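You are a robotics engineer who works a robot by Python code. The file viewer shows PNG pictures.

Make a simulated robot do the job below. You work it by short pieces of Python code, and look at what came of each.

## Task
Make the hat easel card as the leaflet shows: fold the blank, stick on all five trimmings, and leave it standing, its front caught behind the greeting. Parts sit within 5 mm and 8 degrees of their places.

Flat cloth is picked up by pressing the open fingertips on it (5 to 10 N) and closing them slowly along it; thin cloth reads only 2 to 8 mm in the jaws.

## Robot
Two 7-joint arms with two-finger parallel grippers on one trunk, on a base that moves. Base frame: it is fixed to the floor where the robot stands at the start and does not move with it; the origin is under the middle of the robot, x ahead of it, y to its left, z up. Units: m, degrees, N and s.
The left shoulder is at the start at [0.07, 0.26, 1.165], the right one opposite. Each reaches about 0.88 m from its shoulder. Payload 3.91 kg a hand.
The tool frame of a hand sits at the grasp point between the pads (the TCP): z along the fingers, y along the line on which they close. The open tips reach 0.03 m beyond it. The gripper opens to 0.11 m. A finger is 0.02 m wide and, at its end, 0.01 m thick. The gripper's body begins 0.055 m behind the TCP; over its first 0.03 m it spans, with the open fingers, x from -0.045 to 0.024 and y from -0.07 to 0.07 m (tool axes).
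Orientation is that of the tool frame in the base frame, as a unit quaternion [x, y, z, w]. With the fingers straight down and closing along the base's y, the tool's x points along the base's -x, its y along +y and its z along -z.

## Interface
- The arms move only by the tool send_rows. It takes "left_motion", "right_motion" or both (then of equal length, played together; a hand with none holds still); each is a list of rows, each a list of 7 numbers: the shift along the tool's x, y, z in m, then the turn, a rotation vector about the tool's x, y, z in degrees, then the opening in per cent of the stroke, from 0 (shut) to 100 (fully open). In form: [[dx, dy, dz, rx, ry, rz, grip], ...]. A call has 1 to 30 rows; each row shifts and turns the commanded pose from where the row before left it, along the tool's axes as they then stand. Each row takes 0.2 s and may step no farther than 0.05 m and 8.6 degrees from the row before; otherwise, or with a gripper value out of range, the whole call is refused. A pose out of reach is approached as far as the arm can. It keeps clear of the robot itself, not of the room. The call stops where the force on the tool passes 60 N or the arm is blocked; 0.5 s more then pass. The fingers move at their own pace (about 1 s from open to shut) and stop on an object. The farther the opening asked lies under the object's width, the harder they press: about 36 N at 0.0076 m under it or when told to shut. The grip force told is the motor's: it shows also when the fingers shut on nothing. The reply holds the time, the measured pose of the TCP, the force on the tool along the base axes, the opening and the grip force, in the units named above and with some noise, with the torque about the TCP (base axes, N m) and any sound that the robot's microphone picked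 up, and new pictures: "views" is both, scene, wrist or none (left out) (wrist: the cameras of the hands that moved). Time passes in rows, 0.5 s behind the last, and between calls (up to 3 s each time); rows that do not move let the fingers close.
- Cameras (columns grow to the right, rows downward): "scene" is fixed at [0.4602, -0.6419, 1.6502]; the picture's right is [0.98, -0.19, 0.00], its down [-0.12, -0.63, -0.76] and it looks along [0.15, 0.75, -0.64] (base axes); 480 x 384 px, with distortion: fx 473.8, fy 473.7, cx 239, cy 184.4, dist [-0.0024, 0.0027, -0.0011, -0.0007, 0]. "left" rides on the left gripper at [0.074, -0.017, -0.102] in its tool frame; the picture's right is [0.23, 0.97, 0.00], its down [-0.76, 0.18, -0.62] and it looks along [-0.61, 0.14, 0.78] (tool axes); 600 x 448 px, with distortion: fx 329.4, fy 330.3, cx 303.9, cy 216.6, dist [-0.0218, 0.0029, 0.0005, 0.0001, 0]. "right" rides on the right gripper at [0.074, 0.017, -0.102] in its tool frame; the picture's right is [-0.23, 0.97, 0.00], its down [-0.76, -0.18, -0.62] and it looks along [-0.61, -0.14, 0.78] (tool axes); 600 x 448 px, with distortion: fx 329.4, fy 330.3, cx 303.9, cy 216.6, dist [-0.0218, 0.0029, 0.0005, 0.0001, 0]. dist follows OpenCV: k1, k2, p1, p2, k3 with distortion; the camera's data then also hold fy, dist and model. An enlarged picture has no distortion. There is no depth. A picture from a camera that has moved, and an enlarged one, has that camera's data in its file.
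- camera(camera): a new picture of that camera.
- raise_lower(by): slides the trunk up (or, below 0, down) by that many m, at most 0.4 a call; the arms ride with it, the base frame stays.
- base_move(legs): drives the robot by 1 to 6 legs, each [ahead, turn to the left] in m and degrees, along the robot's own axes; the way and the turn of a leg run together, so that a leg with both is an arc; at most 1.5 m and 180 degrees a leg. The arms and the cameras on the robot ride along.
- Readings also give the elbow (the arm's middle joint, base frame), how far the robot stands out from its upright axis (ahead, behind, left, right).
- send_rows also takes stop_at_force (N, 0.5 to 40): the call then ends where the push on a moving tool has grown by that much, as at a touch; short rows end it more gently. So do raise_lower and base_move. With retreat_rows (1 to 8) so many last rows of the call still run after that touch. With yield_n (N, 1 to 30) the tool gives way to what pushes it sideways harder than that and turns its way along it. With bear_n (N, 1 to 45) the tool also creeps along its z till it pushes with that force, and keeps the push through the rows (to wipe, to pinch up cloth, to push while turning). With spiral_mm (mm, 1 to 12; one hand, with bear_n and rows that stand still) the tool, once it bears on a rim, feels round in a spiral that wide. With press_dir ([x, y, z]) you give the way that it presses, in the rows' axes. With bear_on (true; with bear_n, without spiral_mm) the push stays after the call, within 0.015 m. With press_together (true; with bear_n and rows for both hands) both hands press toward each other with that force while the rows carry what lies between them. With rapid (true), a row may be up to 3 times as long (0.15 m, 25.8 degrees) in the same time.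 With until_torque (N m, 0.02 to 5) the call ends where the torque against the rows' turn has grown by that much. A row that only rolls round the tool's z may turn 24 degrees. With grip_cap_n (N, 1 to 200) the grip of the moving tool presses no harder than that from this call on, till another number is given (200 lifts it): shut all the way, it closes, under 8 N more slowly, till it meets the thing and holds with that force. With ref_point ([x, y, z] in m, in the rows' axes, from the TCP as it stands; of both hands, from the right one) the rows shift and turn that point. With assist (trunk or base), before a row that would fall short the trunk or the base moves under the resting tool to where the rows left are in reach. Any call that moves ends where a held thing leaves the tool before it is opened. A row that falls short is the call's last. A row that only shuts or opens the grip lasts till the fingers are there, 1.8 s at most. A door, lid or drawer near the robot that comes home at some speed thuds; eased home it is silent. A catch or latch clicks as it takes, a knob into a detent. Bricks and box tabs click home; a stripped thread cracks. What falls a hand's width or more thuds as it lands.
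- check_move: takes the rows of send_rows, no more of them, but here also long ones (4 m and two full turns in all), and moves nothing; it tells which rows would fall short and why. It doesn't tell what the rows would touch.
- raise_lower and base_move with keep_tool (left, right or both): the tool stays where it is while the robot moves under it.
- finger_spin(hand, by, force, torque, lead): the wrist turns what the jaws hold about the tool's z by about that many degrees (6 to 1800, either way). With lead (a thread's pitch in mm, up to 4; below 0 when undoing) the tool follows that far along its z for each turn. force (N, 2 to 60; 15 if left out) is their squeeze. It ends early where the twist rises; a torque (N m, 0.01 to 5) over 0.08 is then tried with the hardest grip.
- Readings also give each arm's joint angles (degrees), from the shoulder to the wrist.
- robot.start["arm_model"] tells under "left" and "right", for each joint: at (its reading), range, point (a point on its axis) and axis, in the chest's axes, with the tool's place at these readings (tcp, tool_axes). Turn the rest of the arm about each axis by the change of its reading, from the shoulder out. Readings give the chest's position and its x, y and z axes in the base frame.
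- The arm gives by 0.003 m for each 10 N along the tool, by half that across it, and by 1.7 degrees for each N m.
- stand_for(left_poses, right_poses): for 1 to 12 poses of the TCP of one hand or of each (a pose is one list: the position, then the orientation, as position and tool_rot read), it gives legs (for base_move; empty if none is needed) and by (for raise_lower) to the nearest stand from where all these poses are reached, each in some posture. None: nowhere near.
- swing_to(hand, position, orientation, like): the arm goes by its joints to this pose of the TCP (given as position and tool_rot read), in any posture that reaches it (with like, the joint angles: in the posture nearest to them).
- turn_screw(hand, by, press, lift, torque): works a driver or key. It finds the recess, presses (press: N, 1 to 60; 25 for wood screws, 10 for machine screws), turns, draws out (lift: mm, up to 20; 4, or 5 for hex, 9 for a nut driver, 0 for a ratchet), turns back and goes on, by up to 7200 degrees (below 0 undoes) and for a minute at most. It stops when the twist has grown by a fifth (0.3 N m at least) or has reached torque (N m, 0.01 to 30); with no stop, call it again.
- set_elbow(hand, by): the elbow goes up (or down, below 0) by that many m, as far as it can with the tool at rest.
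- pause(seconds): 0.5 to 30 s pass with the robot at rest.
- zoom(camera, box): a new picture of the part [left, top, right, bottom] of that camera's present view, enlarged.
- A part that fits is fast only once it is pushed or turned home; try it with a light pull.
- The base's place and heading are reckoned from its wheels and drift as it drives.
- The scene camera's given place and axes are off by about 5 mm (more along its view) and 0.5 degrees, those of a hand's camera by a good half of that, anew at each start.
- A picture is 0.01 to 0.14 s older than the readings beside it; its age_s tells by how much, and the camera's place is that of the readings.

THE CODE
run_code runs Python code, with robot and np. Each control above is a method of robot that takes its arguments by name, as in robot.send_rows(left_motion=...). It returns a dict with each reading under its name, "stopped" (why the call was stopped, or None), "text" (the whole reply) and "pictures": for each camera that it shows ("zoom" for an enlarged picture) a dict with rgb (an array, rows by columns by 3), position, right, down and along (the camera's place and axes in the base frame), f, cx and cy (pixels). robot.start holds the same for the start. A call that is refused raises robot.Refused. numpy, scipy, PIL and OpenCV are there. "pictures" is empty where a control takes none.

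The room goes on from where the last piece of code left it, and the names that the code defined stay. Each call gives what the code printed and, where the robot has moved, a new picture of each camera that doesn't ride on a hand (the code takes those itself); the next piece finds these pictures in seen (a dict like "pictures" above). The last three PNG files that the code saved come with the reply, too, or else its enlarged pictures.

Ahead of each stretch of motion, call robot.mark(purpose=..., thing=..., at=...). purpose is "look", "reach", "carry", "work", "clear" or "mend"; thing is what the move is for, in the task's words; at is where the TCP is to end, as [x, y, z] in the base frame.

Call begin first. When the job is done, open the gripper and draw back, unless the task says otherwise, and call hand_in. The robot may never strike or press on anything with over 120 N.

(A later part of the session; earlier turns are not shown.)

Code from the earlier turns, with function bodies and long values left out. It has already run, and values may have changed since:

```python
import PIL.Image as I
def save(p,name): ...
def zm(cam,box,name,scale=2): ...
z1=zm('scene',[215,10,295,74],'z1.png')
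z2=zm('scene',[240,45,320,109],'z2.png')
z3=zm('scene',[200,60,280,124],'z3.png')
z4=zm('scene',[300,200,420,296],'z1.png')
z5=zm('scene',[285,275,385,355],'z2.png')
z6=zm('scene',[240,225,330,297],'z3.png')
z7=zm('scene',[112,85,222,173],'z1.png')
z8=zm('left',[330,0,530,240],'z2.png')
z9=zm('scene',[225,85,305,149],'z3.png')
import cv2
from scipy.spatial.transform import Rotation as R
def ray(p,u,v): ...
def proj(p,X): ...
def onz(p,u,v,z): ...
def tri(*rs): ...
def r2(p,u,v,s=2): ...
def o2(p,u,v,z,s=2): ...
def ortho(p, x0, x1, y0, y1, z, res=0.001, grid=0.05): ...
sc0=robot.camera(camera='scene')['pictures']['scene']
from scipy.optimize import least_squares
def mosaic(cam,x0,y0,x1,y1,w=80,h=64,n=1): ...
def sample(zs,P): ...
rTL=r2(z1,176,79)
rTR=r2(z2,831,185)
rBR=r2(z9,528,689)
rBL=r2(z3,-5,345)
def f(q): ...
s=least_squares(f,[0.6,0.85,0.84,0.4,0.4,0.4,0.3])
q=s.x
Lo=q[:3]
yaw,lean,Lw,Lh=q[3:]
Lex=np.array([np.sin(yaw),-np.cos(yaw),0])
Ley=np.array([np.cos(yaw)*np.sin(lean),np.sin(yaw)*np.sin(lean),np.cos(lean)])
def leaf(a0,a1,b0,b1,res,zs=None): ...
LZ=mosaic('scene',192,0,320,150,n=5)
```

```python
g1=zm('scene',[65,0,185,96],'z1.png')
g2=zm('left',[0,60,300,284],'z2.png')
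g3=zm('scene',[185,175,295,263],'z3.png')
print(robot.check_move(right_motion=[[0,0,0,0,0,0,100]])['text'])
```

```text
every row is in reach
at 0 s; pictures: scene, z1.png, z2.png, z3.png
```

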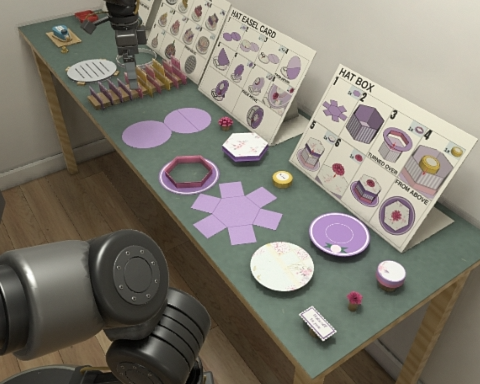

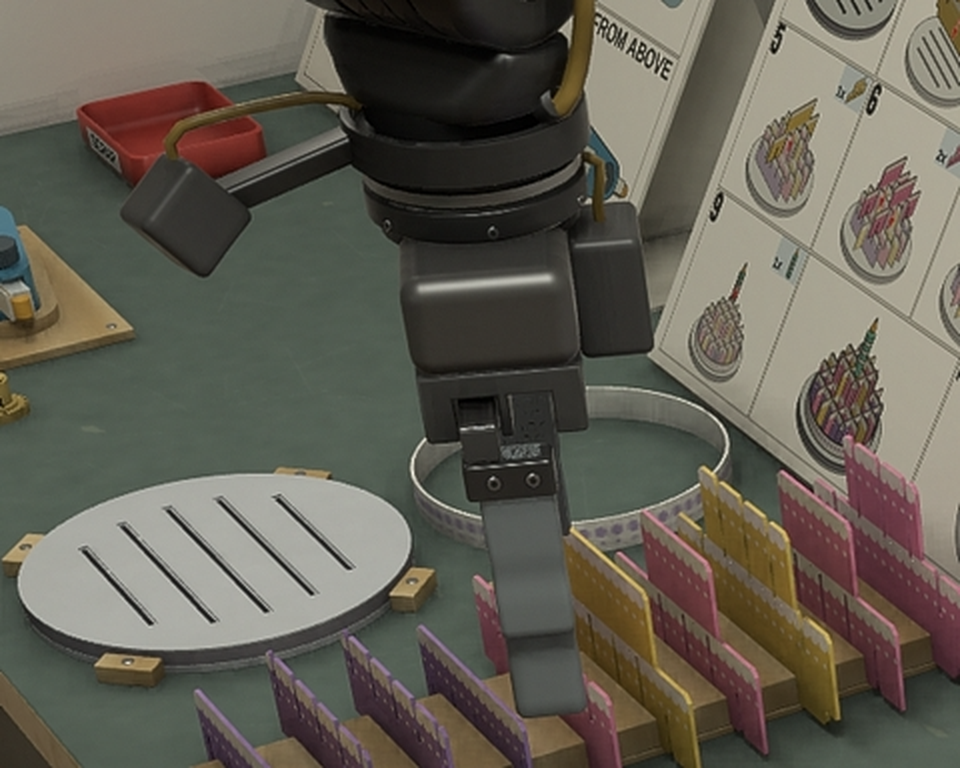

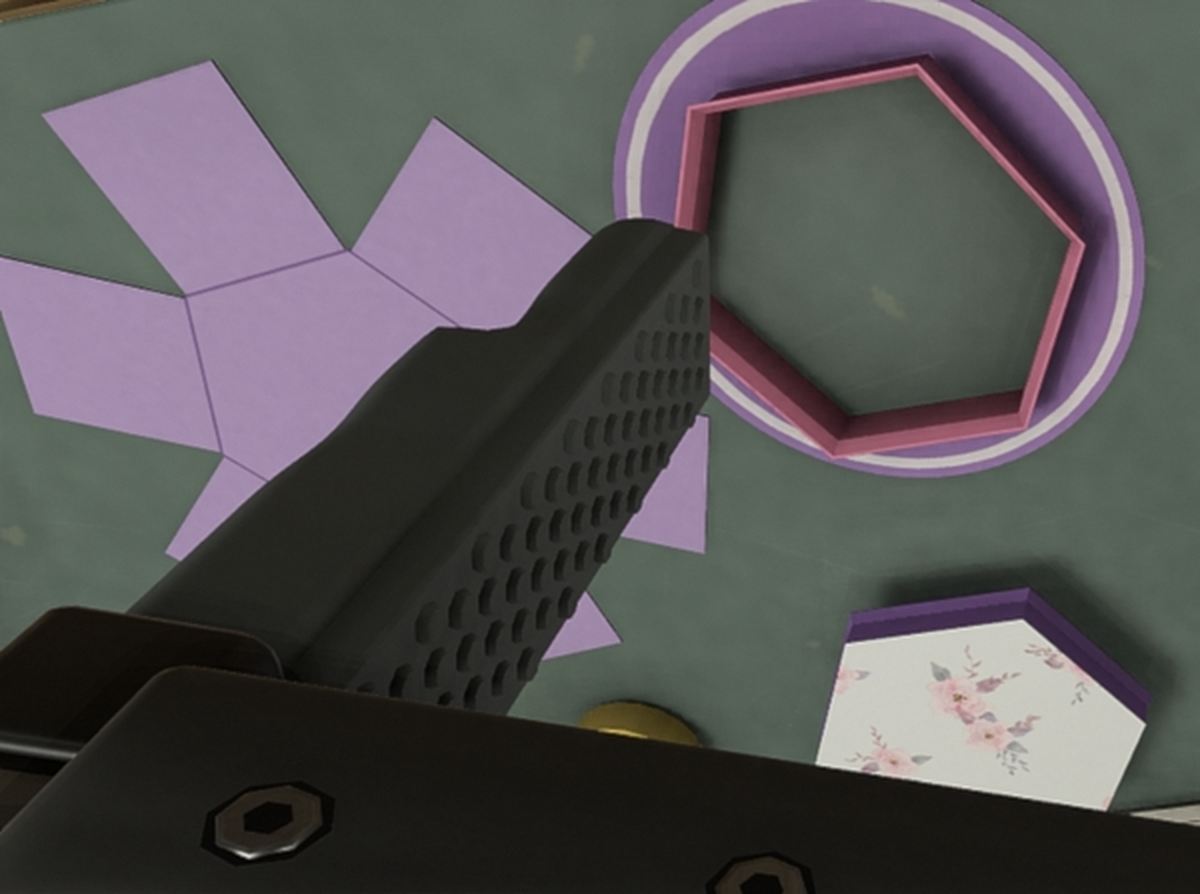

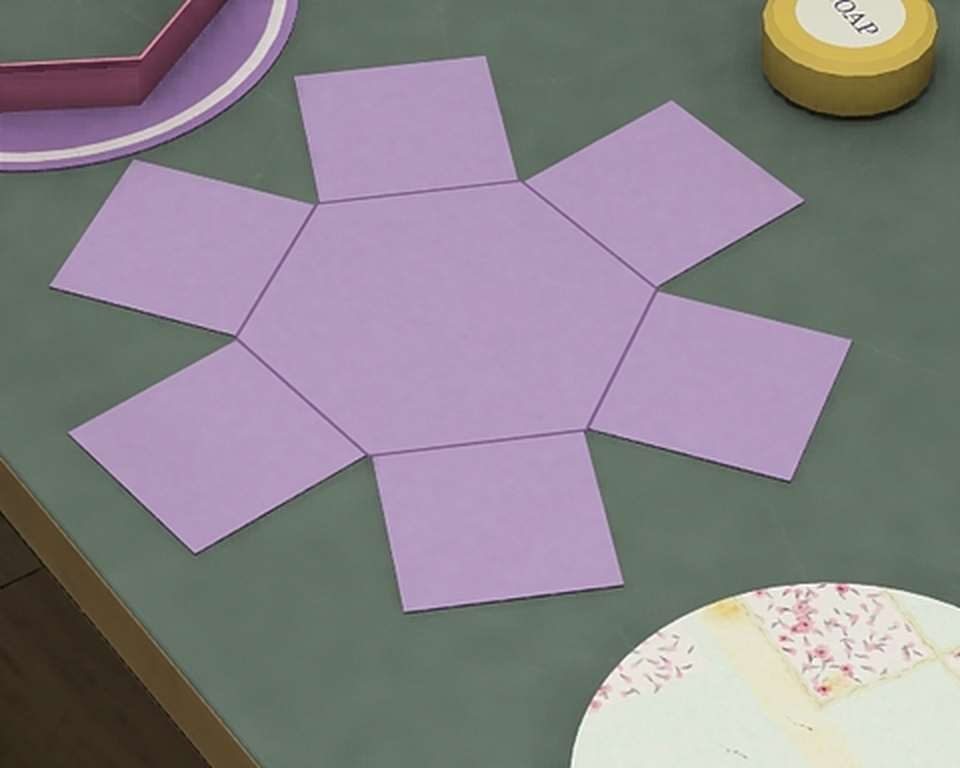

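```python
def plane_img(zs,c,ex,ey,half,res):
    a=np.arange(-half[0],half[0],res)+res/2;b=np.arange(half[1],-half[1],-res)-res/2
    A,B=np.meshgrid(a,b)
    return sample(zs,np.array(c)+A[...,None]*np.array(ex)+B[...,None]*np.array(ey))
def edge_circle(p,c,r,ex=(1,0,0),ey=(0,1,0),w=0.006,angs=None,chan=None,sign=-1):
    # radial edge search around the circle; returns 3D points in the plane
    ex=np.array(ex,float);ey=np.array(ey,float)
    angs=np.radians(np.arange(0,360,3) if angs is None else np.array(angs))
    rr=np.arange(r-w,r+w,0.0001)
    P=np.array(c)+rr[None,:,None]*(np.cos(angs)[:,None,None]*ex+np.sin(angs)[:,None,None]*ey)
    uv=proj(p,P.reshape(-1,3)).reshape(len(angs),len(rr),2).astype('float32')
    im=cv2.remap(np.asarray(p['rgb']).astype('float32'),uv[...,0],uv[...,1],cv2.INTER_LINEAR,borderMode=cv2.BORDER_REPLICATE)
    g=im@np.array(chan if chan is not None else [1/3.]*3)
    from scipy.ndimage import gaussian_filter1d
    d=gaussian_filter1d(g,2,axis=1,order=1)*sign
    k=d.argmax(1);st=d.max(1)
    H,W=p['rgb'].shape[:2]
    u=uv[np.arange(len(angs)),k]
    ok=(u[:,0]>2)&(u[:,0]<W-3)&(u[:,1]>2)&(u[:,1]<H-3)&(st>0.3*np.median(st))
    return P[np.arange(len(angs)),k][ok],u[ok]
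def fitc(P,r=None):
    c0=P.mean(0)
    if r is None:
        s=least_squares(lambda q:np.hypot(P[:,0]-q[0],P[:,1]-q[1])-q[2],[c0[0],c0[1],0.07],loss='soft_l1',f_scale=0.0003)
    else:
        s=least_squares(lambda q:np.hypot(P[:,0]-q[0],P[:,1]-q[1])-r,[c0[0],c0[1]],loss='soft_l1',f_scale=0.0003)
    return s.x,np.median(np.abs(s.fun))*1000
def circ(p,c,r,z,**k):
    c=np.array([c[0],c[1],z])
    for w in (0.012,0.004):
        P,u=edge_circle(p,c,r,w=w,**k);q,e=fitc(P);c[:2]=q[:2];r=q[2]
    return q,round(e,2)
for nm,p in (('scene',z7),('left',z8)):
    print(nm,circ(p,(0.415,0.607),0.075,0.83),circ(p,(0.548,0.662),0.075,0.83,angs=np.r_[60:190:3,220:340:3] if nm=='left' else None))
print('liner',circ(z6,(0.688,0.02),0.071,0.83),'brim',circ(z4,(0.848,0.09),0.072,0.83))
# posts: feet on the table and tops
print('rose foot',o2(z5,647,322,0.83),'rose',[o2(z5,668,222,z) for z in (0.85,0.86,0.87)])
print('greet foot',o2(z5,293,555,0.83),[o2(z5,316,460,z) for z in (0.85,0.86,0.87)])
print('crown foot',o2(z4,699,675,0.83),[o2(z4,733,566,z) for z in (0.86,0.87,0.88)])
for uv in [(262,309),(479,538),(368,615),(151,378)]: print(o2(z5,*uv,0.862))
S=robot.start['pictures']['scene']
for uv in [(56,85),(935,1137),(1440,785),(500,620)]: print(o2(S,*uv,0.83,3))
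```

```text
scene (array([0.4166, 0.6056, 0.075 ]), np.float64(0.15)) (array([0.5491, 0.6603, 0.0751]), np.float64(0.2))
left (array([0.4254, 0.6124, 0.0742]), np.float64(0.1)) (array([0.5567, 0.6647, 0.0743]), np.float64(0.09))
liner (array([0.6885, 0.0202, 0.0708]), np.float64(0.1)) brim (array([0.8486, 0.0876, 0.0705]), np.float64(0.5))
rose foot [ 0.8004 -0.1195  0.83  ] rose [array([ 0.8059, -0.1092,  0.85  ]), array([ 0.8016, -0.1159,  0.86  ]), array([ 0.7973, -0.1225,  0.87  ])]
greet foot [ 0.7082 -0.1589  0.83  ] [array([ 0.7136, -0.1506,  0.85  ]), array([ 0.7104, -0.1568,  0.86  ]), array([ 0.7073, -0.1629,  0.87  ])]
crown foot [ 0.897 -0.076  0.83 ] [array([ 0.9054, -0.0647,  0.86  ]), array([ 0.8998, -0.072 ,  0.87  ]), array([ 0.8942, -0.0793,  0.88  ])]
[ 0.7103 -0.1215  0.862 ]
[ 0.7357 -0.1812  0.862 ]
[ 0.7087 -0.1932  0.862 ]
[ 0.683  -0.1331  0.862 ]
[-0.099   1.5513  0.83  ]
[ 0.6714 -0.2473  0.83  ]
[ 1.129  -0.0563  0.83  ]
[0.4502 0.2642 0.83  ]
at 0 s; pictures: none, as the robot has not moved
```

```python
AM=robot.start['arm_model']
def rotm(a,th):
    K=np.array([[0,-a[2],a[1]],[a[2],0,-a[0]],[-a[1],a[0],0]]);return np.eye(3)+np.sin(th)*K+(1-np.cos(th))*K@K
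ARM={}
for h in ('left','right'):
    m=AM[h];ax=np.array(m['axis']);ax/=np.linalg.norm(ax,axis=1)[:,None]
    ARM[h]=dict(q0=np.radians(m['at']),ax=ax,pt=np.array(m['point']),tcp=np.array(m['tcp']),R=np.array(m['tool_axes']).T,lim=np.radians(m['range']))
def fk(h,q):
    a=ARM[h];Rc=np.eye(3);t=np.zeros(3);P=[];A=[]
    for i in range(7):
        P.append(Rc@a['pt'][i]+t);A.append(Rc@a['ax'][i])
        Ri=rotm(a['ax'][i],q[i]-a['q0'][i]);t=t+Rc@(a['pt'][i]-Ri@a['pt'][i]);Rc=Rc@Ri
    return Rc@a['tcp']+t,Rc@a['R'],np.array(P),np.array(A)
def ik(h,p,Rt,q,it=60):
    lim=ARM[h]['lim'];q=np.array(q,float);mid=lim.mean(1);hr=(lim[:,1]-lim[:,0])/2
    for k in range(it):
        x,Rc,P,A=fk(h,q)
        e=np.r_[p-x,0.25*R.from_matrix(Rt@Rc.T).as_rotvec()]
        J=np.vstack([np.cross(A,x-P).T,0.25*A.T])
        Ji=J.T@np.linalg.inv(J@J.T+1e-4*np.eye(6))
        u=(q-mid)/hr
        dq=Ji@e+((np.eye(7)-Ji@J)@(-0.3*u**5) if k<it-12 else 0)
        n=np.abs(dq).max()
        if n>0.35:dq*=0.35/n
        q=np.clip(q+dq,lim[:,0],lim[:,1])
    x,Rc,P,A=fk(h,q)
    err=np.linalg.norm(np.r_[p-x,0.25*R.from_matrix(Rt@Rc.T).as_rotvec()])
    return q,err,np.degrees(np.minimum(q-lim[:,0],lim[:,1]-q).min())
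rng=np.random.default_rng(0)
def ikbest(h,p,Rt,n=4):
    lim=ARM[h]['lim'];best=None
    for k in range(n):
        q0=ARM[h]['q0'] if k==0 else lim.mean(1)+rng.uniform(-.7,.7,7)*(lim[:,1]-lim[:,0])/2
        q,e,m=ik(h,p,Rt,q0,45)
        sc=m if e<0.002 else -e*1000
        if best is None or sc>best[0]:best=(sc,q)
        if sc>12:break
    return best
TH=np.radians(23.2);RT=R.from_euler('z',TH).as_matrix();ZT=0.83
def T2B(p): return RT@np.array(p,float)+[0,0,ZT]
def B2T(p): return RT.T@(np.array(p,float)-[0,0,ZT])
def unit(v): v=np.array(v,float);return v/np.linalg.norm(v)
def Rzy(z,y):
    z=unit(z);y=np.array(y,float);y=unit(y-z*(y@z));return np.stack([np.cross(y,z),y,z],1)
def dirv(yaw,pitch):
    a,b=np.radians([yaw,pitch]);return np.array([np.cos(a)*np.cos(b),np.sin(a)*np.cos(b),-np.sin(b)])
for nm,p in dict(base=(0.4254,0.6124,.83),front=(0.5567,0.6647,.83),liner=onz(z6,*proj(z6,[0.6885,0.0202,.83])[0],0.862),brim=onz(z4,*proj(z4,[0.8486,0.0876,.83])[0],0.862),greet=(0.709,-0.157,.865),crown=(0.895,-0.078,.88),rose=(0.80,-0.119,.865),edge=(0.6714,-0.2473,.83)).items(): print(nm,B2T(p))
import time;t=time.time();print(ikbest('right',np.array([0.5,-0.2,-0.2]),Rzy([1,0,-.2],[0,0,1])),time.time()-t)
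for h in ('left','right'):
    x,Rc,P,A=fk(h,np.radians([0,0,0,2,0,0,0]));print(h,x,P,A)
```

```text
base [0.6323 0.3953 0.    ]
front [0.7735 0.3916 0.    ]
liner [ 0.6223 -0.273   0.032 ]
brim [ 0.7893 -0.274   0.032 ]
greet [ 0.5898 -0.4236  0.035 ]
crown [ 0.7919 -0.4243  0.05  ]
rose [ 0.6884 -0.4245  0.035 ]
edge [ 0.5197 -0.4918  0.    ]
(np.float64(3.134492516726587), array([ 1.2346,  0.7105, -1.6471,  2.4586, -0.7975, -1.8351, -2.3028])) 0.3229653835296631
left [ 0.0875  0.26   -0.8787] [[ 0.0698  0.1878  0.0001]
 [ 0.0698  0.2601  0.0001]
 [ 0.0699  0.2601 -0.1134]
 [ 0.101   0.2601 -0.3783]
 [ 0.0782  0.26   -0.6113]
 [ 0.0808  0.2601 -0.6888]
 [ 0.0828  0.2601 -0.7438]] [[ 0.     -1.      0.    ]
 [ 1.      0.      0.0002]
 [-0.0003  0.0001  1.    ]
 [-0.0001 -1.      0.    ]
 [ 0.9994 -0.0001  0.0351]
 [-0.0001 -1.     -0.    ]
 [-0.0351  0.      0.9994]]
right [ 0.0874 -0.2601 -0.8787] [[ 0.0698 -0.1878  0.0001]
 [ 0.0698 -0.2602  0.0001]
 [ 0.0698 -0.2602 -0.1134]
 [ 0.1009 -0.2601 -0.3783]
 [ 0.078  -0.2601 -0.6113]
 [ 0.0808 -0.2601 -0.6888]
 [ 0.0827 -0.2601 -0.7437]] [[ 0.     -1.      0.    ]
 [-1.      0.     -0.0002]
 [ 0.0002  0.0001 -1.    ]
 [-0.0001 -1.     -0.0001]
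 [-0.9994  0.     -0.035 ]
 [-0.     -1.     -0.0002]
 [ 0.0349  0.0002 -0.9994]]
at 0 s; pictures: none, as the robot has not moved
```

```python
C=np.array([0.632,0.395,0])
up=np.array([0,0,1.])
def side(yaw): a=np.radians(yaw);return np.array([-np.sin(a),np.cos(a),0])
def K(h,p,z,y,both=True): return (h,np.array(p,float),[Rzy(z,y),Rzy(z,-np.array(y,float))] if both else [Rzy(z,y)])
a49=np.radians(49);US=np.array([np.cos(a49),0,np.sin(a49)]);NB=np.array([-np.sin(a49),0,np.cos(a49)]);APX=C+[0.03,0,0.058]
YL=np.array([0,1.,0])
def keys(psi=10):
    k={}
    k['linpick']=K('right',np.array([0.622,-0.273,0.05])-0.08*dirv(psi,0),dirv(psi,8),up)
    k['linplace']=K('right',C+[0,0,0.018]-0.08*dirv(psi,0),dirv(psi,8),up)
    k['grpick']=K('right',[0.59,-0.424,0.06],dirv(90,80),[1,0,0])
    k['grplace']=K('right',C+[-0.037,0,0.033],dirv(90,80),[1,0,0])
    k['brimpick']=K('right',np.array([0.789,-0.274,0.055])-0.08*dirv(0,0),dirv(0,15),up)
    k['crpick']=K('right',[0.792,-0.424,0.065],dirv(0,80),YL)
    k['crplace']=K('right',APX+0.035*NB,dirv(0,35),YL)
    k['rosepick']=K('right',[0.688,-0.424,0.06],dirv(0,90),YL)
    k['Ltip']=K('left',C+[0.226,0,0.03],[0,0,-1],YL)
    zz=unit(-YL*np.cos(.5)-US*np.sin(.5))
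    k['Lbrim']=K('left',APX-0.08*zz,zz,NB)
    return k
def evalst(st,k,n=3):
    x,y,hd,hz=st;Rb=R.from_euler('z',hd,degrees=True).as_matrix();out={}
    for nm,(h,p,Rs) in k.items():
        pc=Rb.T@(p-[x,y,hz-ZT])
        out[nm]=[round(float(ikbest(h,pc,Rb.T@r,n)[0])) for r in Rs]
    return out
t=time.time()
for st in [(0.1,0.1,0,1.165),(0.15,0.15,0,1.165),(0.1,0.15,0,1.05),(0.15,0.2,0,1.2),(0.1,0.1,15,1.165)]:
    print(st,evalst(st,keys()))
print(time.time()-t)
```

```text
(0.1, 0.1, 0, 1.165) {'linpick': [15, 15], 'linplace': [-384, -155], 'grpick': [17, 14], 'grplace': [-235, -559], 'brimpick': [6, 32], 'crpick': [13, 12], 'crplace': [-333, -301], 'rosepick': [8, 1], 'Ltip': [-8, -196], 'Lbrim': [-122, 16]}
(0.15, 0.15, 0, 1.165) {'linpick': [16, 11], 'linplace': [-86, -581], 'grpick': [5, 22], 'grplace': [-110, -291], 'brimpick': [22, 28], 'crpick': [12, 13], 'crplace': [-45, -229], 'rosepick': [5, 17], 'Ltip': [7, 3], 'Lbrim': [-158, 29]}
(0.1, 0.15, 0, 1.05) {'linpick': [7, 7], 'linplace': [-122, -14], 'grpick': [1, 15], 'grplace': [-465, -127], 'brimpick': [25, 26], 'crpick': [17, 6], 'crplace': [-181, -567], 'rosepick': [2, 17], 'Ltip': [15, 4], 'Lbrim': [20, -103]}
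(0.15, 0.2, 0, 1.2) {'linpick': [28, 28], 'linplace': [-124, -487], 'grpick': [-76, 13], 'grplace': [-91, -13], 'brimpick': [35, 37], 'crpick': [24, 7], 'crplace': [-178, -179], 'rosepick': [7, -14], 'Ltip': [-19, -17], 'Lbrim': [-83, 24]}
(0.1, 0.1, 15, 1.165) {'linpick': [12, 12], 'linplace': [-287, -540], 'grpick': [19, 36], 'grplace': [-193, -14], 'brimpick': [23, 23], 'crpick': [6, 19], 'crplace': [-133, -115], 'rosepick': [20, 21], 'Ltip': [-75, -80], 'Lbrim': [-29, -305]}
4.657503128051758
at 0 s; pictures: none, as the robot has not moved
```

```python
def brot(a,th):
    K=np.array([[0,-a[2],a[1]],[a[2],0,-a[0]],[-a[1],a[0],0]]);return np.eye(3)+np.sin(th)[:,None,None]*K+(1-np.cos(th))[:,None,None]*(K@K)
def bfk(h,q):
    a=ARM[h];N=len(q);Rc=np.tile(np.eye(3),(N,1,1));t=np.zeros((N,3));P=[];A=[]
    for i in range(7):
        P.append(Rc@a['pt'][i]+t);A.append(Rc@a['ax'][i])
        Ri=brot(a['ax'][i],q[:,i]-a['q0'][i]);t=t+np.einsum('nij,nj->ni',Rc,a['pt'][i]-Ri@a['pt'][i]);Rc=Rc@Ri
    return Rc@a['tcp']+t,Rc@a['R'],np.stack(P,1),np.stack(A,1)
def bik(h,p,Rt,q,it=50):
    lim=ARM[h]['lim'];mid=lim.mean(1);hr=(lim[:,1]-lim[:,0])/2;q=q.copy()
    for k in range(it+1):
        x,Rc,P,A=bfk(h,q)
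        e=np.concatenate([p-x,0.25*R.from_matrix(Rt@Rc.transpose(0,2,1)).as_rotvec()],1)
        if k==it:break
        J=np.concatenate([np.cross(A,x[:,None]-P),0.25*A],2).transpose(0,2,1)
        u=(q-mid)/hr
        W=np.where(np.abs(u)>0.995,0.05,1.0)
        JW=J*W[:,None,:]
        Ji=JW.transpose(0,2,1)@np.linalg.inv(JW@J.transpose(0,2,1)+(3e-3 if k<it//2 else 1e-4)*np.eye(6))
        dq=np.einsum('nij,nj->ni',Ji,e)
        if k<it-10: g=-0.25*u**5;dq+=g-np.einsum('nij,nj->ni',Ji@J,g)
        dq*=np.minimum(1,0.35/np.abs(dq).max(1))[:,None]
        q=np.clip(q+dq,lim[:,0],lim[:,1])
    return q,np.linalg.norm(e,axis=1),np.degrees(np.minimum(q-lim[:,0],lim[:,1]-q).min(1)),P
def score(h,pc,Rc,n=8,zmin=None,retq=False):
    lim=ARM[h]['lim'];N=len(pc)
    q0=lim.mean(1)+rng.uniform(-.7,.7,(N*n,7))*(lim[:,1]-lim[:,0])/2
    q0[:,0]=rng.uniform(-.3,1.6,N*n);q0[:,1]=rng.uniform(0,1.8,N*n)
    q,e,m,P=bik(h,np.repeat(pc,n,0),np.repeat(Rc,n,0),q0)
    pts=np.stack([P[:,3],(P[:,3]+P[:,4])/2,P[:,4],P[:,5]],1)
    cl=(np.hypot(pts[...,0],pts[...,1]).min(1)-0.22)
    sc=np.where(e<0.002,m,-e*1000);sc=np.where(cl<0,np.minimum(sc,cl*1000),sc).reshape(N,n)
    if retq: return sc.max(1),q.reshape(N,n,7)[np.arange(N),sc.argmax(1)]
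    return sc.max(1)
def evalmany(sts,k,n=8):
    sts=np.array(sts,float);Rb=R.from_euler('z',sts[:,2:3],degrees=True).as_matrix().transpose(0,2,1);out={}
    for nm,(h,p,Rs) in k.items():
        pc=np.einsum('nij,nj->ni',Rb,p-np.c_[sts[:,0],sts[:,1],sts[:,3]-ZT])
        out[nm]=np.stack([score(h,pc,Rb@r,n) for r in Rs],1)
    return out
import itertools
sts=list(itertools.product([0.1,0.18,0.26],[0.1,0.18,0.26,0.34],[-15,0,15],[1.08,1.22]))
k=keys(12)
k['grplace']=K('right',C+[-0.037,0,0.033],dirv(90,65),[1,0,0]);k['grpick']=K('right',[0.59,-0.424,0.06],dirv(90,65),[1,0,0])
zz=unit(-NB*np.cos(.4)+YL*np.sin(.4));k['crplace']=K('right',APX-0.035*zz,zz,US);k['crpick']=K('right',[0.792,-0.424,0.065],dirv(90,67),[1,0,0])
t=time.time();o=evalmany(sts,k);print(time.time()-t)
M=np.stack([v.max(1) for v in o.values()],1)
print(list(o))
for i in np.argsort(-np.minimum(M,5).sum(1))[:16]: print(sts[i],M[i].round().astype(int))
```

```text
5.252063751220703
['linpick', 'linplace', 'grpick', 'grplace', 'brimpick', 'crpick', 'crplace', 'rosepick', 'Ltip', 'Lbrim']
(0.18, 0.18, 0, 1.08) [  8 -20  25   8  17   4   8  21  11  38]
(0.18, 0.18, 15, 1.22) [ 28 -33  34  25  29  11  23  32 -10  25]
(0.18, 0.1, 15, 1.22) [ 18 -33  42  13  21  12  17  30 -11  17]
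(0.1, 0.18, 0, 1.08) [ 15   3  18   7  31 -53   8  18  13  27]
(0.18, 0.1, 15, 1.08) [-26 -38  27  13   2  24  12  27  13  18]
(0.18, 0.18, 0, 1.22) [ 28 -53  13   8  34 -14  15  18  13  37]
(0.18, 0.26, 0, 1.22) [ 36 -14  10  20  43 -59  27  11  16  43]
(0.26, 0.18, 15, 1.22) [ 22 -82  36  20  21  13  12  38  14  37]
(0.26, 0.18, 0, 1.08) [  4 -82  29   5   6  12   6  24  14  34]
(0.26, 0.1, 15, 1.22) [ 13 -83  35   9  13  23  13  28  14  23]
(0.26, 0.18, 0, 1.22) [ 25 -85  35   6  24   9  12  21  15  35]
(0.26, 0.26, 0, 1.22) [ 29 -84  19  17  34  -5  20  20  15  39]
(0.18, 0.18, 15, 1.08) [  9 -95  28  24  11  17   6  28   7  32]
(0.1, 0.1, 15, 1.08) [  1   3  33  14  15   4  12  24 -60 -37]
(0.1, 0.18, 15, 1.08) [ 13 -22  30  27  23 -20  16  25 -58  14]
(0.18, 0.26, 0, 1.08) [ 22 -60  23  20  27 -45  12  21  13  40]
at 0 s; pictures: none, as the robot has not moved
```

```python
def keys2(psi=35):
    k={}
    k['linpick']=K('right',np.array([0.622,-0.273,0.06])-0.08*dirv(psi,0),dirv(psi,14),up,False)
    k['linplace']=K('right',C-0.148*dirv(psi,21)+0.068*dirv(psi,0),dirv(psi,21),up,False)
    k['grpick']=K('right',[0.59,-0.424,0.06],dirv(90,80),[1,0,0])
    k['grplace']=K('right',C+[-0.037,0,0.033],dirv(90,80),[1,0,0])
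    k['hold']=K('right',C+[0.03,-0.07,0.025],dirv(90,30),[1,0,0])
    k['brimpick']=K('right',np.array([0.789,-0.274,0.06])-0.08*dirv(15,0),dirv(15,15),up,False)
    zz=unit(-NB*np.cos(.3)+YL*np.sin(.3));k['crplace']=K('right',APX-0.035*zz,zz,US);k['crpick']=K('right',[0.792,-0.424,0.065],dirv(90,73),[1,0,0])
    k['rosepick']=K('right',[0.688,-0.424,0.06],dirv(90,80),[1,0,0])
    k['Llook']=K('left',C+[0.08,0.03,0.2],[0,0,-1],YL,False)
    k['Ltip']=K('left',C+[0.226,0,0.03],[0,0,-1],YL,False)
    k['Ltop']=K('left',C+[0.16,0,0.16],[0,0,-1],YL,False)
    k['Lfront']=K('left',C+[-0.03,0,0.08],[0,0,-1],YL,False)
    zz=unit(-YL*np.cos(.5)-US*np.sin(.5))
    k['Lbrim']=K('left',APX-0.08*zz,zz,NB)
    return k
sts=list(itertools.product([0.16,0.2,0.24],[0.12,0.16,0.2,0.24],[-5,3,10],[1.1,1.16,1.22]))
o=evalmany(sts,keys2(),n=10)
M=np.stack([v.max(1) for v in o.values()],1)
print(list(o))
for i in np.argsort(-np.minimum(M,12).sum(1))[:12]: print(sts[i],M[i].round().astype(int))
i=np.argsort(-np.minimum(M,12).sum(1))[0];print({k:v[i].round() for k,v in o.items()})
def pose_list(p,Rt): return list(T2B(p))+list(R.from_matrix(RT@Rt).as_quat())
k=keys2()
L=[pose_list(v[1],v[2][int(o[n][i].argmax())]) for n,v in k.items() if v[0]=='left'];Rr=[pose_list(v[1],v[2][int(o[n][i].argmax())]) for n,v in k.items() if v[0]=='right']
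try: print(robot.stand_for(left_poses=L,right_poses=Rr)['text'])
except Exception as e: print(e)
```

```text
['linpick', 'linplace', 'grpick', 'grplace', 'hold', 'brimpick', 'crplace', 'crpick', 'rosepick', 'Llook', 'Ltip', 'Ltop', 'Lfront', 'Lbrim']
(0.16, 0.2, 10, 1.16) [21 17 35 12 44 29 15 11 21 10  9  8  0 34]
(0.2, 0.16, 10, 1.22) [23 14 37  4 44 33 17 15 21 11 17 10  0 31]
(0.16, 0.16, 10, 1.1) [20 16 29  6 43 22 10  6 21  9 14 10  2 28]
(0.2, 0.2, 3, 1.22) [25 11 29  3 41 32 17 15 17  9  9 10  0 39]
(0.2, 0.24, 3, 1.1) [19  9 29  9 35 26  5  8 20  9  7  8  6 44]
(0.16, 0.16, 10, 1.22) [24 13 39  5 43 38 19 14 19 10 -6  8  6 23]
(0.16, 0.12, 10, 1.1) [ 18  15  29 -13  39  19   8  11  26   8  16  10   7  20]
(0.2, 0.16, 10, 1.16) [ 20  12  35   5  41  26  12   9  33  11  14   9 -15  31]
(0.16, 0.2, 10, 1.22) [ 23  18  40  11  49  41  22   8  16  10 -11   8   1  30]
(0.2, 0.24, 10, 1.1) [17  7 34 17 28 25  0  6 29 10  1  8  3 37]
(0.2, 0.12, 10, 1.22) [ 23   8  32 -21  38  29  11  11  23  11  17  10   4  21]
(0.2, 0.12, 10, 1.16) [ 22  13  34 -16  39  20  10  13  33  10   8   9   1  24]
{'linpick': array([21.]), 'linplace': array([17.]), 'grpick': array([20., 35.]), 'grplace': array([11., 12.]), 'hold': array([44., 44.]), 'brimpick': array([29.]), 'crplace': array([13., 15.]), 'crpick': array([11., 11.]), 'rosepick': array([15., 21.]), 'Llook': array([10.]), 'Ltip': array([9.]), 'Ltop': array([8.]), 'Lfront': array([0.]), 'Lbrim': array([32., 34.])}
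legs: None
by: None
at 0 s; pictures: scene
```

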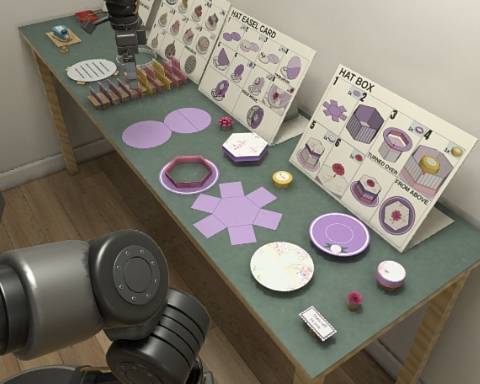

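```python
PL={n:(v[0],pose_list(v[1],v[2][int(o[n][i].argmax())])) for n,v in k.items()}
def sf(names):
    kw={}
    for n in names: kw.setdefault(PL[n][0]+'_poses',[]).append(PL[n][1])
    r=robot.stand_for(**kw)
    if r['legs'] is None: return None
    x=y=h=0
    for d,a in r['legs']:
        a=np.radians(a)
        if abs(a)<1e-6:x+=d*np.cos(h);y+=d*np.sin(h)
        else: x+=d/a*(np.sin(h+a)-np.sin(h));y-=d/a*(np.cos(h+a)-np.cos(h))
        h+=a
    return r['legs'],B2T([x,y,0])[:2].round(3),round(np.degrees(h-TH)),r['by']
for n in PL: print(n,sf([n]))
for g in (['linpick','linplace'],['linpick','linplace','grpick','grplace'],['crpick','crplace'],['crpick','crplace','Lbrim'],['hold','Ltip','Ltop','Lfront']): print(g,sf(g))
```

```text
linpick ([], array([0., 0.]), -23, 0.0)
linplace ([[0.0, -90.0], [-0.225, 0.0], [0.0, 90.0]], array([0.089, 0.207]), -23, 0.0)
grpick ([[0.15, 0.0]], array([ 0.138, -0.059]), -23, 0.0)
grplace ([[0.0, -90.0], [-0.45, 0.0], [0.0, 90.0]], array([0.177, 0.414]), -23, 0.0)
hold ([[0.0, 45.0], [0.3182, 0.0], [0.0, -45.0]], array([0.295, 0.118]), -23, 0.0)
brimpick ([[0.075, 0.0]], array([ 0.069, -0.03 ]), -23, 0.0)
crplace ([[0.0, -90.0], [-0.3, 0.0], [0.0, 90.0]], array([0.118, 0.276]), -23, 0.0)
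crpick ([[0.0, 14.0], [0.3092, 0.0], [0.0, -14.0]], array([ 0.305, -0.049]), -23, 0.0)
rosepick ([[0.225, 0.0]], array([ 0.207, -0.089]), -23, 0.0)
Llook ([[0.075, 0.0]], array([ 0.069, -0.03 ]), -23, 0.0)
Ltip ([[0.0, 45.0], [0.2121, 0.0], [0.0, -45.0]], array([0.197, 0.079]), -23, 0.0)
Ltop ([[0.0, 45.0], [0.1061, 0.0], [0.0, -45.0]], array([0.099, 0.039]), -23, 0.0)
Lfront ([], array([0., 0.]), -23, 0.0)
Lbrim ([[0.0, 45.0], [0.2121, 0.0], [0.0, -45.0]], array([0.197, 0.079]), -23, 0.0)
['linpick', 'linplace'] ([[0.0, -90.0], [-0.225, 0.0], [0.0, 90.0]], array([0.089, 0.207]), -23, 0.0)
['linpick', 'linplace', 'grpick', 'grplace'] ([[0.0, 71.6], [0.2372, 0.0], [0.0, -41.6]], array([0.157, 0.177]), 7, 0.0)
['crpick', 'crplace'] ([[0.0, 26.6], [0.1677, 0.0], [0.0, 33.4]], array([0.167, 0.01 ]), 37, 0.0)
['crpick', 'crplace', 'Lbrim'] ([[0.0, 53.1], [0.375, 0.0], [0.0, -23.1]], array([0.325, 0.187]), 7, 0.1)
['hold', 'Ltip', 'Ltop', 'Lfront'] ([[0.0, 76.0], [0.3092, 0.0], [0.0, -76.0]], array([0.187, 0.246]), -23, -0.2)
at 0 s; pictures: scene
```

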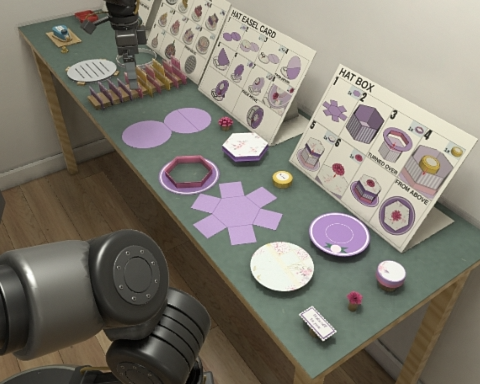

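```python
stand=T2B([0.2,0.185,0])
robot.mark(purpose='reach',thing='liner and blank (stand at the table)',at=[0.62,-0.08,1.08])
hd=np.degrees(np.arctan2(stand[1],stand[0]))
r=robot.base_move(legs=[[0,round(hd,1)],[round(float(np.hypot(*stand[:2])),3),0],[0,round(30.2-hd,1)]])
print(r['text'])
ST=r
PIC=[]
def cam(h,tag=''):
    r=robot.camera(camera=h);p=dict(r['pictures'][h]);p['hand']=h;p['tag']=tag
    if h!='scene': p['tcp']=np.array(ST[h+'_position']);p['rot']=np.array(ST[h+'_tool_rot'])
    PIC.append(p);return p
def show(p,name,scale=2):
    im=I.fromarray(np.asarray(p['rgb']).astype('uint8'))
    im.resize((int(im.width*scale),int(im.height*scale)),I.LANCZOS).save(name)
pl=cam('left','stand');pr=cam('right','stand');show(pl,'left.png');show(pr,'right.png')
print(robot.camera(camera='left').keys())
```

```text
t: 6.7
left_position: [0.2351, 0.8688, 1.118]
left_tool_rot: [-0.257, 0.966, 0.0, 0.0]
left_force: [0.3, 1.2, 0.8]
left_torque: [0.0, -0.01, 0.0]
left_finger_gap: 0.11
left_gripper_force: 0.2
left_joint angles: [-16.7, 134.1, 18.6, 109.9, -69.5, 37.5, 130.9]
left_elbow: [-0.0029, 0.7899, 1.4162]
right_position: [0.6877, 0.1209, 1.084]
right_tool_rot: [-0.258, 0.966, 0.0, 0.0]
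right_force: [0.9, -0.5, 0.2]
right_torque: [-0.02, 0.02, -0.01]
right_finger_gap: 0.1102
right_gripper_force: 0.0
right_joint angles: [-23.3, 141.8, 20.3, 116.9, -54.2, 34.4, 148.8]
right_elbow: [0.5372, -0.0656, 1.4351]
trunk travel left (down, up): [-0.675, 0.265]
robot x, y, heading: [0.1094, 0.2459, 29.9]
stands out: [0.492, 0.284, 0.609, 0.567]
chest position: [0.1062, 0.2488, 1.1659]
chest axes: [[0.8673, 0.4978, -0.0001], [-0.4978, 0.8673, -0.0006], [-0.0002, 0.0006, 1.0]]
dict_keys(['stopped', 'text', 'taken', 'pictures'])
at 7 s; pictures: scene, left.png, right.png
```

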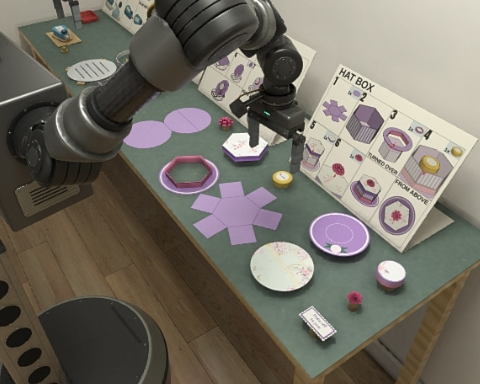

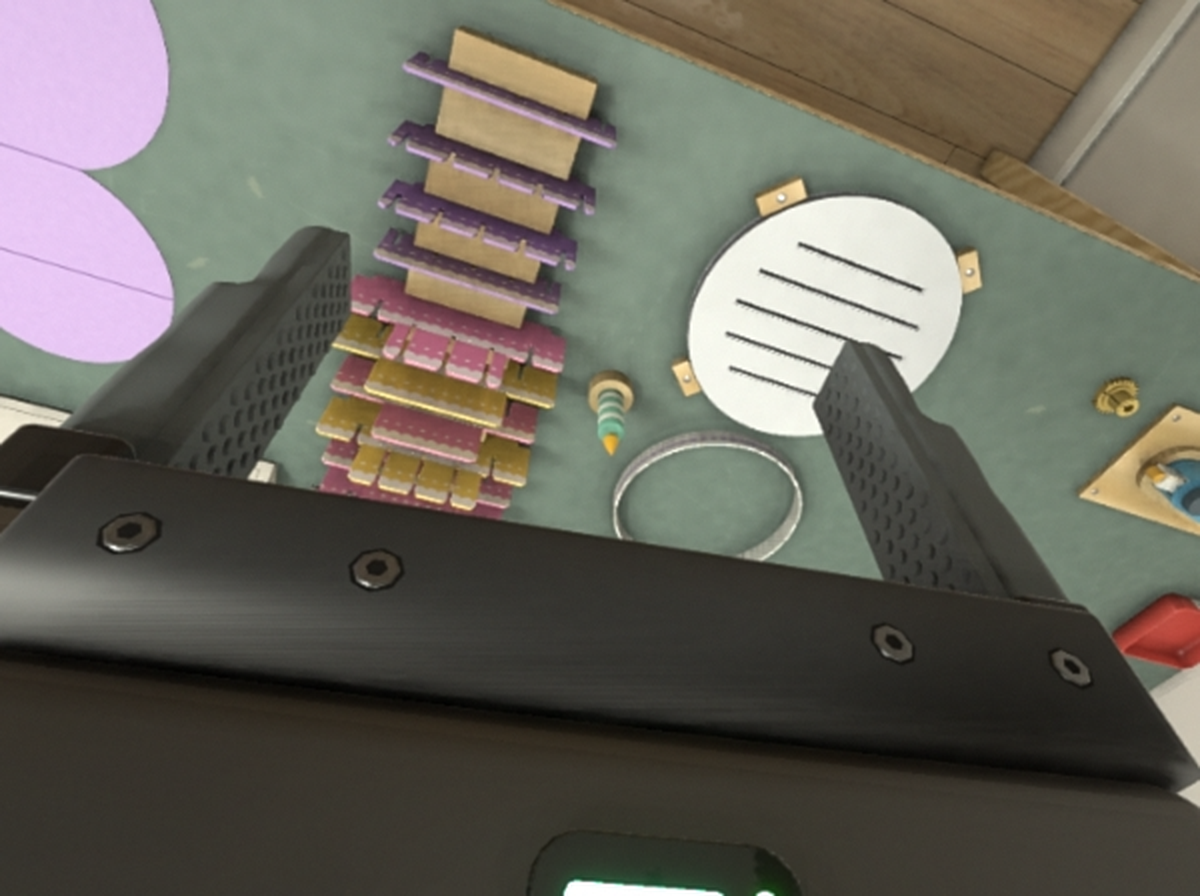

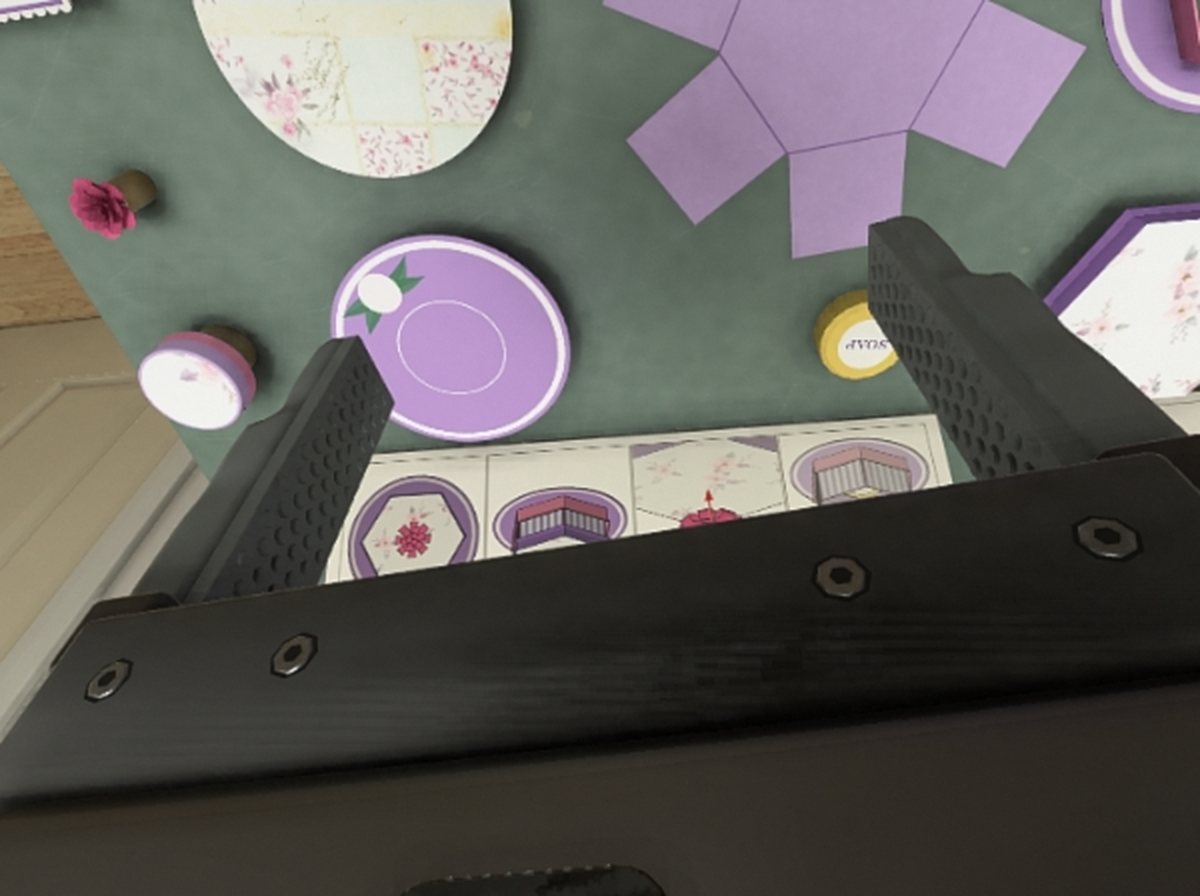

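```python
def Rq(q): return R.from_quat(q).as_matrix()
def tipzoom(h):
    p0=pl if h=='left' else pr
    Rt=Rq(p0['rot']);ims=[];zs=[]
    print(h,'cam in tool',Rt.T@(p0['position']-p0['tcp']),Rt.T@p0['right'],Rt.T@p0['down'],Rt.T@p0['along'])
    for sy in (-1,1):
        Pt=np.array([[0.01,sy*0.055,0.03],[-0.01,sy*0.055,0.03],[0.01,sy*0.065,0.03],[0.01,sy*0.055,0.0],[-0.01,sy*0.055,0.0]])
        Pw=p0['tcp']+Pt@Rt.T
        c=proj(p0,Pw[:3]).mean(0)+[0,10]
        z=robot.zoom(camera=h,box=[int(c[0]-50),int(c[1]-37),int(c[0]+50),int(c[1]+38)])['pictures']['zoom']
        im=np.clip(255*(z['rgb']/255.)**0.6,0,255).astype('uint8').copy()
        uv=proj(z,Pw);print(uv.round(1).tolist())
        for u in uv: cv2.drawMarker(im,(int(round(u[0])),int(round(u[1]))),(255,0,0),cv2.MARKER_CROSS,7,1)
        ims.append(im);zs.append(z)
    I.fromarray(np.hstack(ims)).save(h+'.png');return zs
tzl=tipzoom('left');tzr=tipzoom('right')
```

```text
left cam in tool [ 0.074  -0.0173 -0.1021] [ 0.2281  0.9737 -0.0004] [-0.7619  0.1783 -0.6227] [-0.6061  0.1423  0.7825]
[[354.0, 91.5], [353.8, 336.5], [206.8, 59.9], [203.3, 293.2], [217.7, 564.6]]
[[298.9, 90.9], [192.0, 291.3], [415.9, 116.0], [429.1, 325.8], [293.3, 539.4]]
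right cam in tool [ 0.0749  0.0169 -0.1024] [-0.2294  0.9734  0.0007] [-0.7617 -0.179  -0.6228] [-0.606  -0.1434  0.7825]
[[307.3, 92.7], [413.0, 291.7], [190.7, 117.8], [180.0, 327.9], [314.0, 539.7]]
[[251.2, 94.2], [251.2, 337.3], [397.8, 62.8], [402.1, 296.5], [387.6, 565.5]]
at 7 s; pictures: left.png, right.png
```

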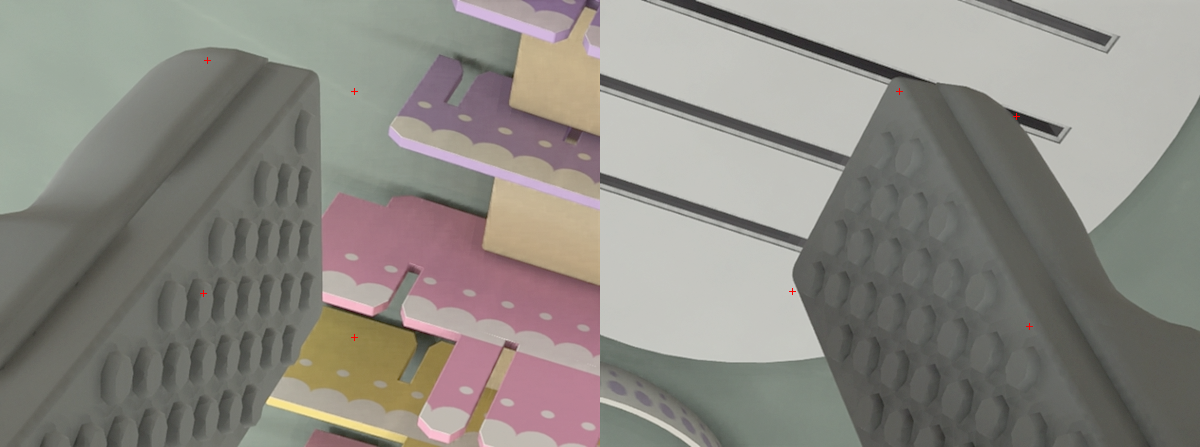

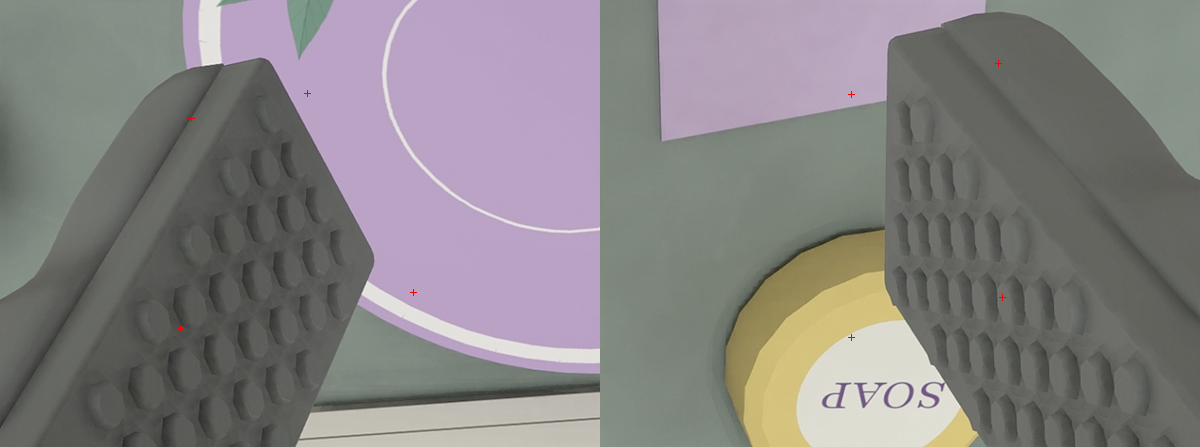

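```python
print(np.array([robot.camera(camera='right')['pictures']['right']['position'] for _ in range(4)]))
from scipy.spatial.transform import Slerp
from scipy.interpolate import PchipInterpolator
NOM={'left':np.array([0.074,-0.017,-0.102]),'right':np.array([0.074,0.017,-0.102])}
def meas(h,r=None):
    r=r or ST;return B2T(r[h+'_position']),RT.T@Rq(r[h+'_tool_rot'])
CMD={h:list(meas(h))+[100.] for h in ('left','right')}
def path(h,wps,v=0.04,w=7.5,start=None,ease=True,n=None):
    """wps: list of (pos,R,grip) in table coordinates; smooth path, one pose for each row"""
    s0=start or CMD[h];W=[tuple(s0)]+list(wps)
    P=np.array([x[0] for x in W],float);Rs=R.from_matrix(np.array([x[1] for x in W]));G=np.array([x[2] for x in W],float)
    d=np.maximum(np.maximum(np.linalg.norm(np.diff(P,axis=0),axis=1)/v,np.degrees((Rs[:-1].inv()*Rs[1:]).magnitude())/w),0.3)
    T=np.r_[0,np.cumsum(d)];fP=PchipInterpolator(T,P) if len(T)>2 else (lambda t:np.stack([np.interp(t,T,P[:,i]) for i in range(3)],1));fR=Slerp(T,Rs)
    N=n or max(1,int(np.ceil(T[-1]*(1.15 if ease else 1))))
    while True:
        u=np.arange(1,N+1)/N
        if ease and N>3:
            vv=np.minimum(1,np.minimum(np.arange(N)+1,N-np.arange(N))/2.5);u=np.cumsum(vv)/vv.sum()
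        t=np.minimum(u*T[-1],T[-1]);pp=fP(t);rr=fR(t)
        st=np.linalg.norm(np.diff(np.vstack([P[:1],pp]),axis=0),axis=1).max();al=R.concatenate([Rs[0],rr]);an=np.degrees((al[:-1].inv()*al[1:]).magnitude()).max()
        if st<0.0495 and an<8.5:break
        N+=1
    return [(pp[i],rr[i].as_matrix(),float(np.interp(t[i],T,G))) for i in range(N)]
def rows(h,poses,start=None):
    p,Rm,_=start or CMD[h];out=[]
    for pp,rr,g in poses:
        out.append([float(x) for x in np.r_[Rm.T@(pp-p),np.degrees(R.from_matrix(Rm.T@rr).as_rotvec()),np.clip(g,0,100)]]);p,Rm=pp,rr
    return out
def chest():
    return B2T(ST['chest position']),RT.T@np.array(ST['chest axes']).T
def simj(h,poses,q=None,pr=3):
    c,Rc=chest();q=np.radians(ST[h+'_joint angles']) if q is None else q
    for i,(p,Rm,g) in enumerate(poses):
        q,e,m=ik(h,Rc.T@(p-c),Rc.T@Rm,q,18)
        if pr and (i%pr==0 or i==len(poses)-1 or e>0.002): print(i,np.degrees(q).round().astype(int),'err %.0f marg %.0f'%(e*1000,m),'elbow',(c+Rc@fk(h,q)[2][3]).round(2))
    return q
def chk(h,poses,start=None):
    if len(poses)>30: poses=poses[1::2]+poses[-1:] if len(poses)<=58 else poses[2::3]+poses[-1:]
    return robot.check_move(**{h+'_motion':rows(h,poses,start)})['text']
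LC=np.array([0.622,-0.273,0]);psi=35
Rpick=Rzy(dirv(psi,15),up)
pick=LC-0.073*dirv(psi,0)+[0,0,0.061]
pre=pick-0.06*dirv(psi,0)+[0,0,0.012]
pR=path('right',[(pre+[-0.0,0,0.09],Rzy(dirv(psi,25),up),70),(pre,Rpick,64)])
print(len(pR));q=simj('right',pR);print(chk('right',pR))
place=C-0.148*dirv(psi,21)+0.068*dirv(psi,0)
p2=path('right',[(pick,Rpick,64),(pick+[0,0,0.07],Rpick,0),(place+[0,0,0.07],Rzy(dirv(psi,21),up),0),(place,Rzy(dirv(psi,21),up),0),(C-0.08*dirv(psi,0)+[0,0,0.045],Rzy(dirv(psi,50),up),0)],start=pR[-1])
simj('right',p2,q);print(chk('right',pR+p2))
```

```text
[[0.6143 0.0982 1.1864]
 [0.6143 0.0982 1.1864]
 [0.6143 0.0982 1.1864]
 [0.6143 0.0982 1.1864]]
16
0 [-23 134  26 118 -62  32 148] err 0 marg 13 elbow [ 0.46 -0.31  0.58]
3 [ 11 117  -3 125 -61  31 148] err 0 marg 19 elbow [ 0.33 -0.4   0.51]
6 [ 54 120 -51 124 -51  34 145] err 0 marg 20 elbow [ 0.21 -0.41  0.45]
9 [ 80 128 -80 121 -44  36 146] err 0 marg 19 elbow [ 0.13 -0.4   0.38]
12 [ 102  136 -100  119  -41   35  149] err 0 marg 11 elbow [ 0.09 -0.38  0.28]
15 [ 115  139 -121  109  -37   40  134] err 0 marg 8 elbow [ 0.09 -0.36  0.21]
every row is in reach
0 [ 118  138 -123  109  -37   37  134] err 0 marg 9 elbow [ 0.1  -0.36  0.2 ]
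3 [ 119  135 -120  117  -35   30  144] err 0 marg 12 elbow [ 0.12 -0.37  0.2 ]
6 [ 114  134 -118  123  -30   26  149] err 0 marg 13 elbow [ 0.11 -0.38  0.23]
9 [ 102  127 -126  137  -10   10  151] err 0 marg 7 elbow [ 0.13 -0.4   0.27]
11 [  88  110 -138  144   18   -9  140] err 46 marg 0 elbow [ 0.22 -0.44  0.32]
12 [  61   94 -130  144   43  -17  125] err 100 marg 0 elbow [ 0.33 -0.44  0.32]
13 [  34   81 -108  144   56  -27  109] err 144 marg 0 elbow [ 0.38 -0.43  0.26]
14 [ 15  65 -86 144  63 -40  88] err 174 marg 0 elbow [ 0.38 -0.38  0.15]
15 [ -4  35 -57 144  59 -60  63] err 177 marg 0 elbow [ 0.31 -0.26  0.01]
16 [-13   4 -41 144  46 -72  45] err 140 marg 0 elbow [ 0.24 -0.08 -0.04]
17 [-18 -14 -34 144  29 -72  42] err 91 marg 0 elbow [ 0.19  0.04 -0.02]
18 [-23 -23 -36 144  31 -68  27] err 70 marg 0 elbow [0.16 0.09 0.01]
19 [-17 -23 -49 144  62 -60   5] err 53 marg 0 elbow [0.2  0.1  0.01]
20 [ -8 -23 -59 140  75 -53   9] err 17 marg 0 elbow [ 0.25  0.1  -0.  ]
21 [ -4 -23 -63 134  76 -50  14] err 15 marg 0 elbow [ 0.26  0.11 -0.  ]
22 [ -2 -23 -65 130  77 -48  19] err 18 marg 0 elbow [ 0.28  0.11 -0.  ]
23 [  0 -23 -67 126  78 -48  22] err 21 marg 0 elbow [ 0.29  0.11 -0.  ]
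24 [  2 -23 -68 125  79 -48  23] err 23 marg 0 elbow [ 0.3   0.11 -0.  ]
25 [ -1 -23 -66 123  71 -47  29] err 5 marg 0 elbow [ 0.28  0.11 -0.  ]
27 [ -1 -17 -66 118  64 -47  43] err 0 marg 6 elbow [ 0.28  0.07 -0.02]
29 [ -1 -23 -61 117  84 -53  14] err 51 marg 0 elbow [ 0.28  0.11 -0.  ]
30 [ -6 -23 -50 119  84 -51 -13] err 162 marg 0 elbow [ 0.26  0.1  -0.  ]
31 [ -5 -23 -39 124  84 -41 -51] err 331 marg 0 elbow [ 0.27  0.1  -0.01]
32 [ -3 -23 -39 124  84 -31 -59] err 384 marg 0 elbow [ 0.29  0.1  -0.01]
right hand would fall short: row 14, 15, 16, 17, 18, 19, 20, 21, 22, 23, 24, 25 (row 14: joint 4 at its end (1 is at the shoulder); short by 0.036 m and 0.0 degrees; another posture of the arm reaches the last pose; with assist the robot looks for a place from which the rows are in reach)
at 7 s; pictures: scene
```

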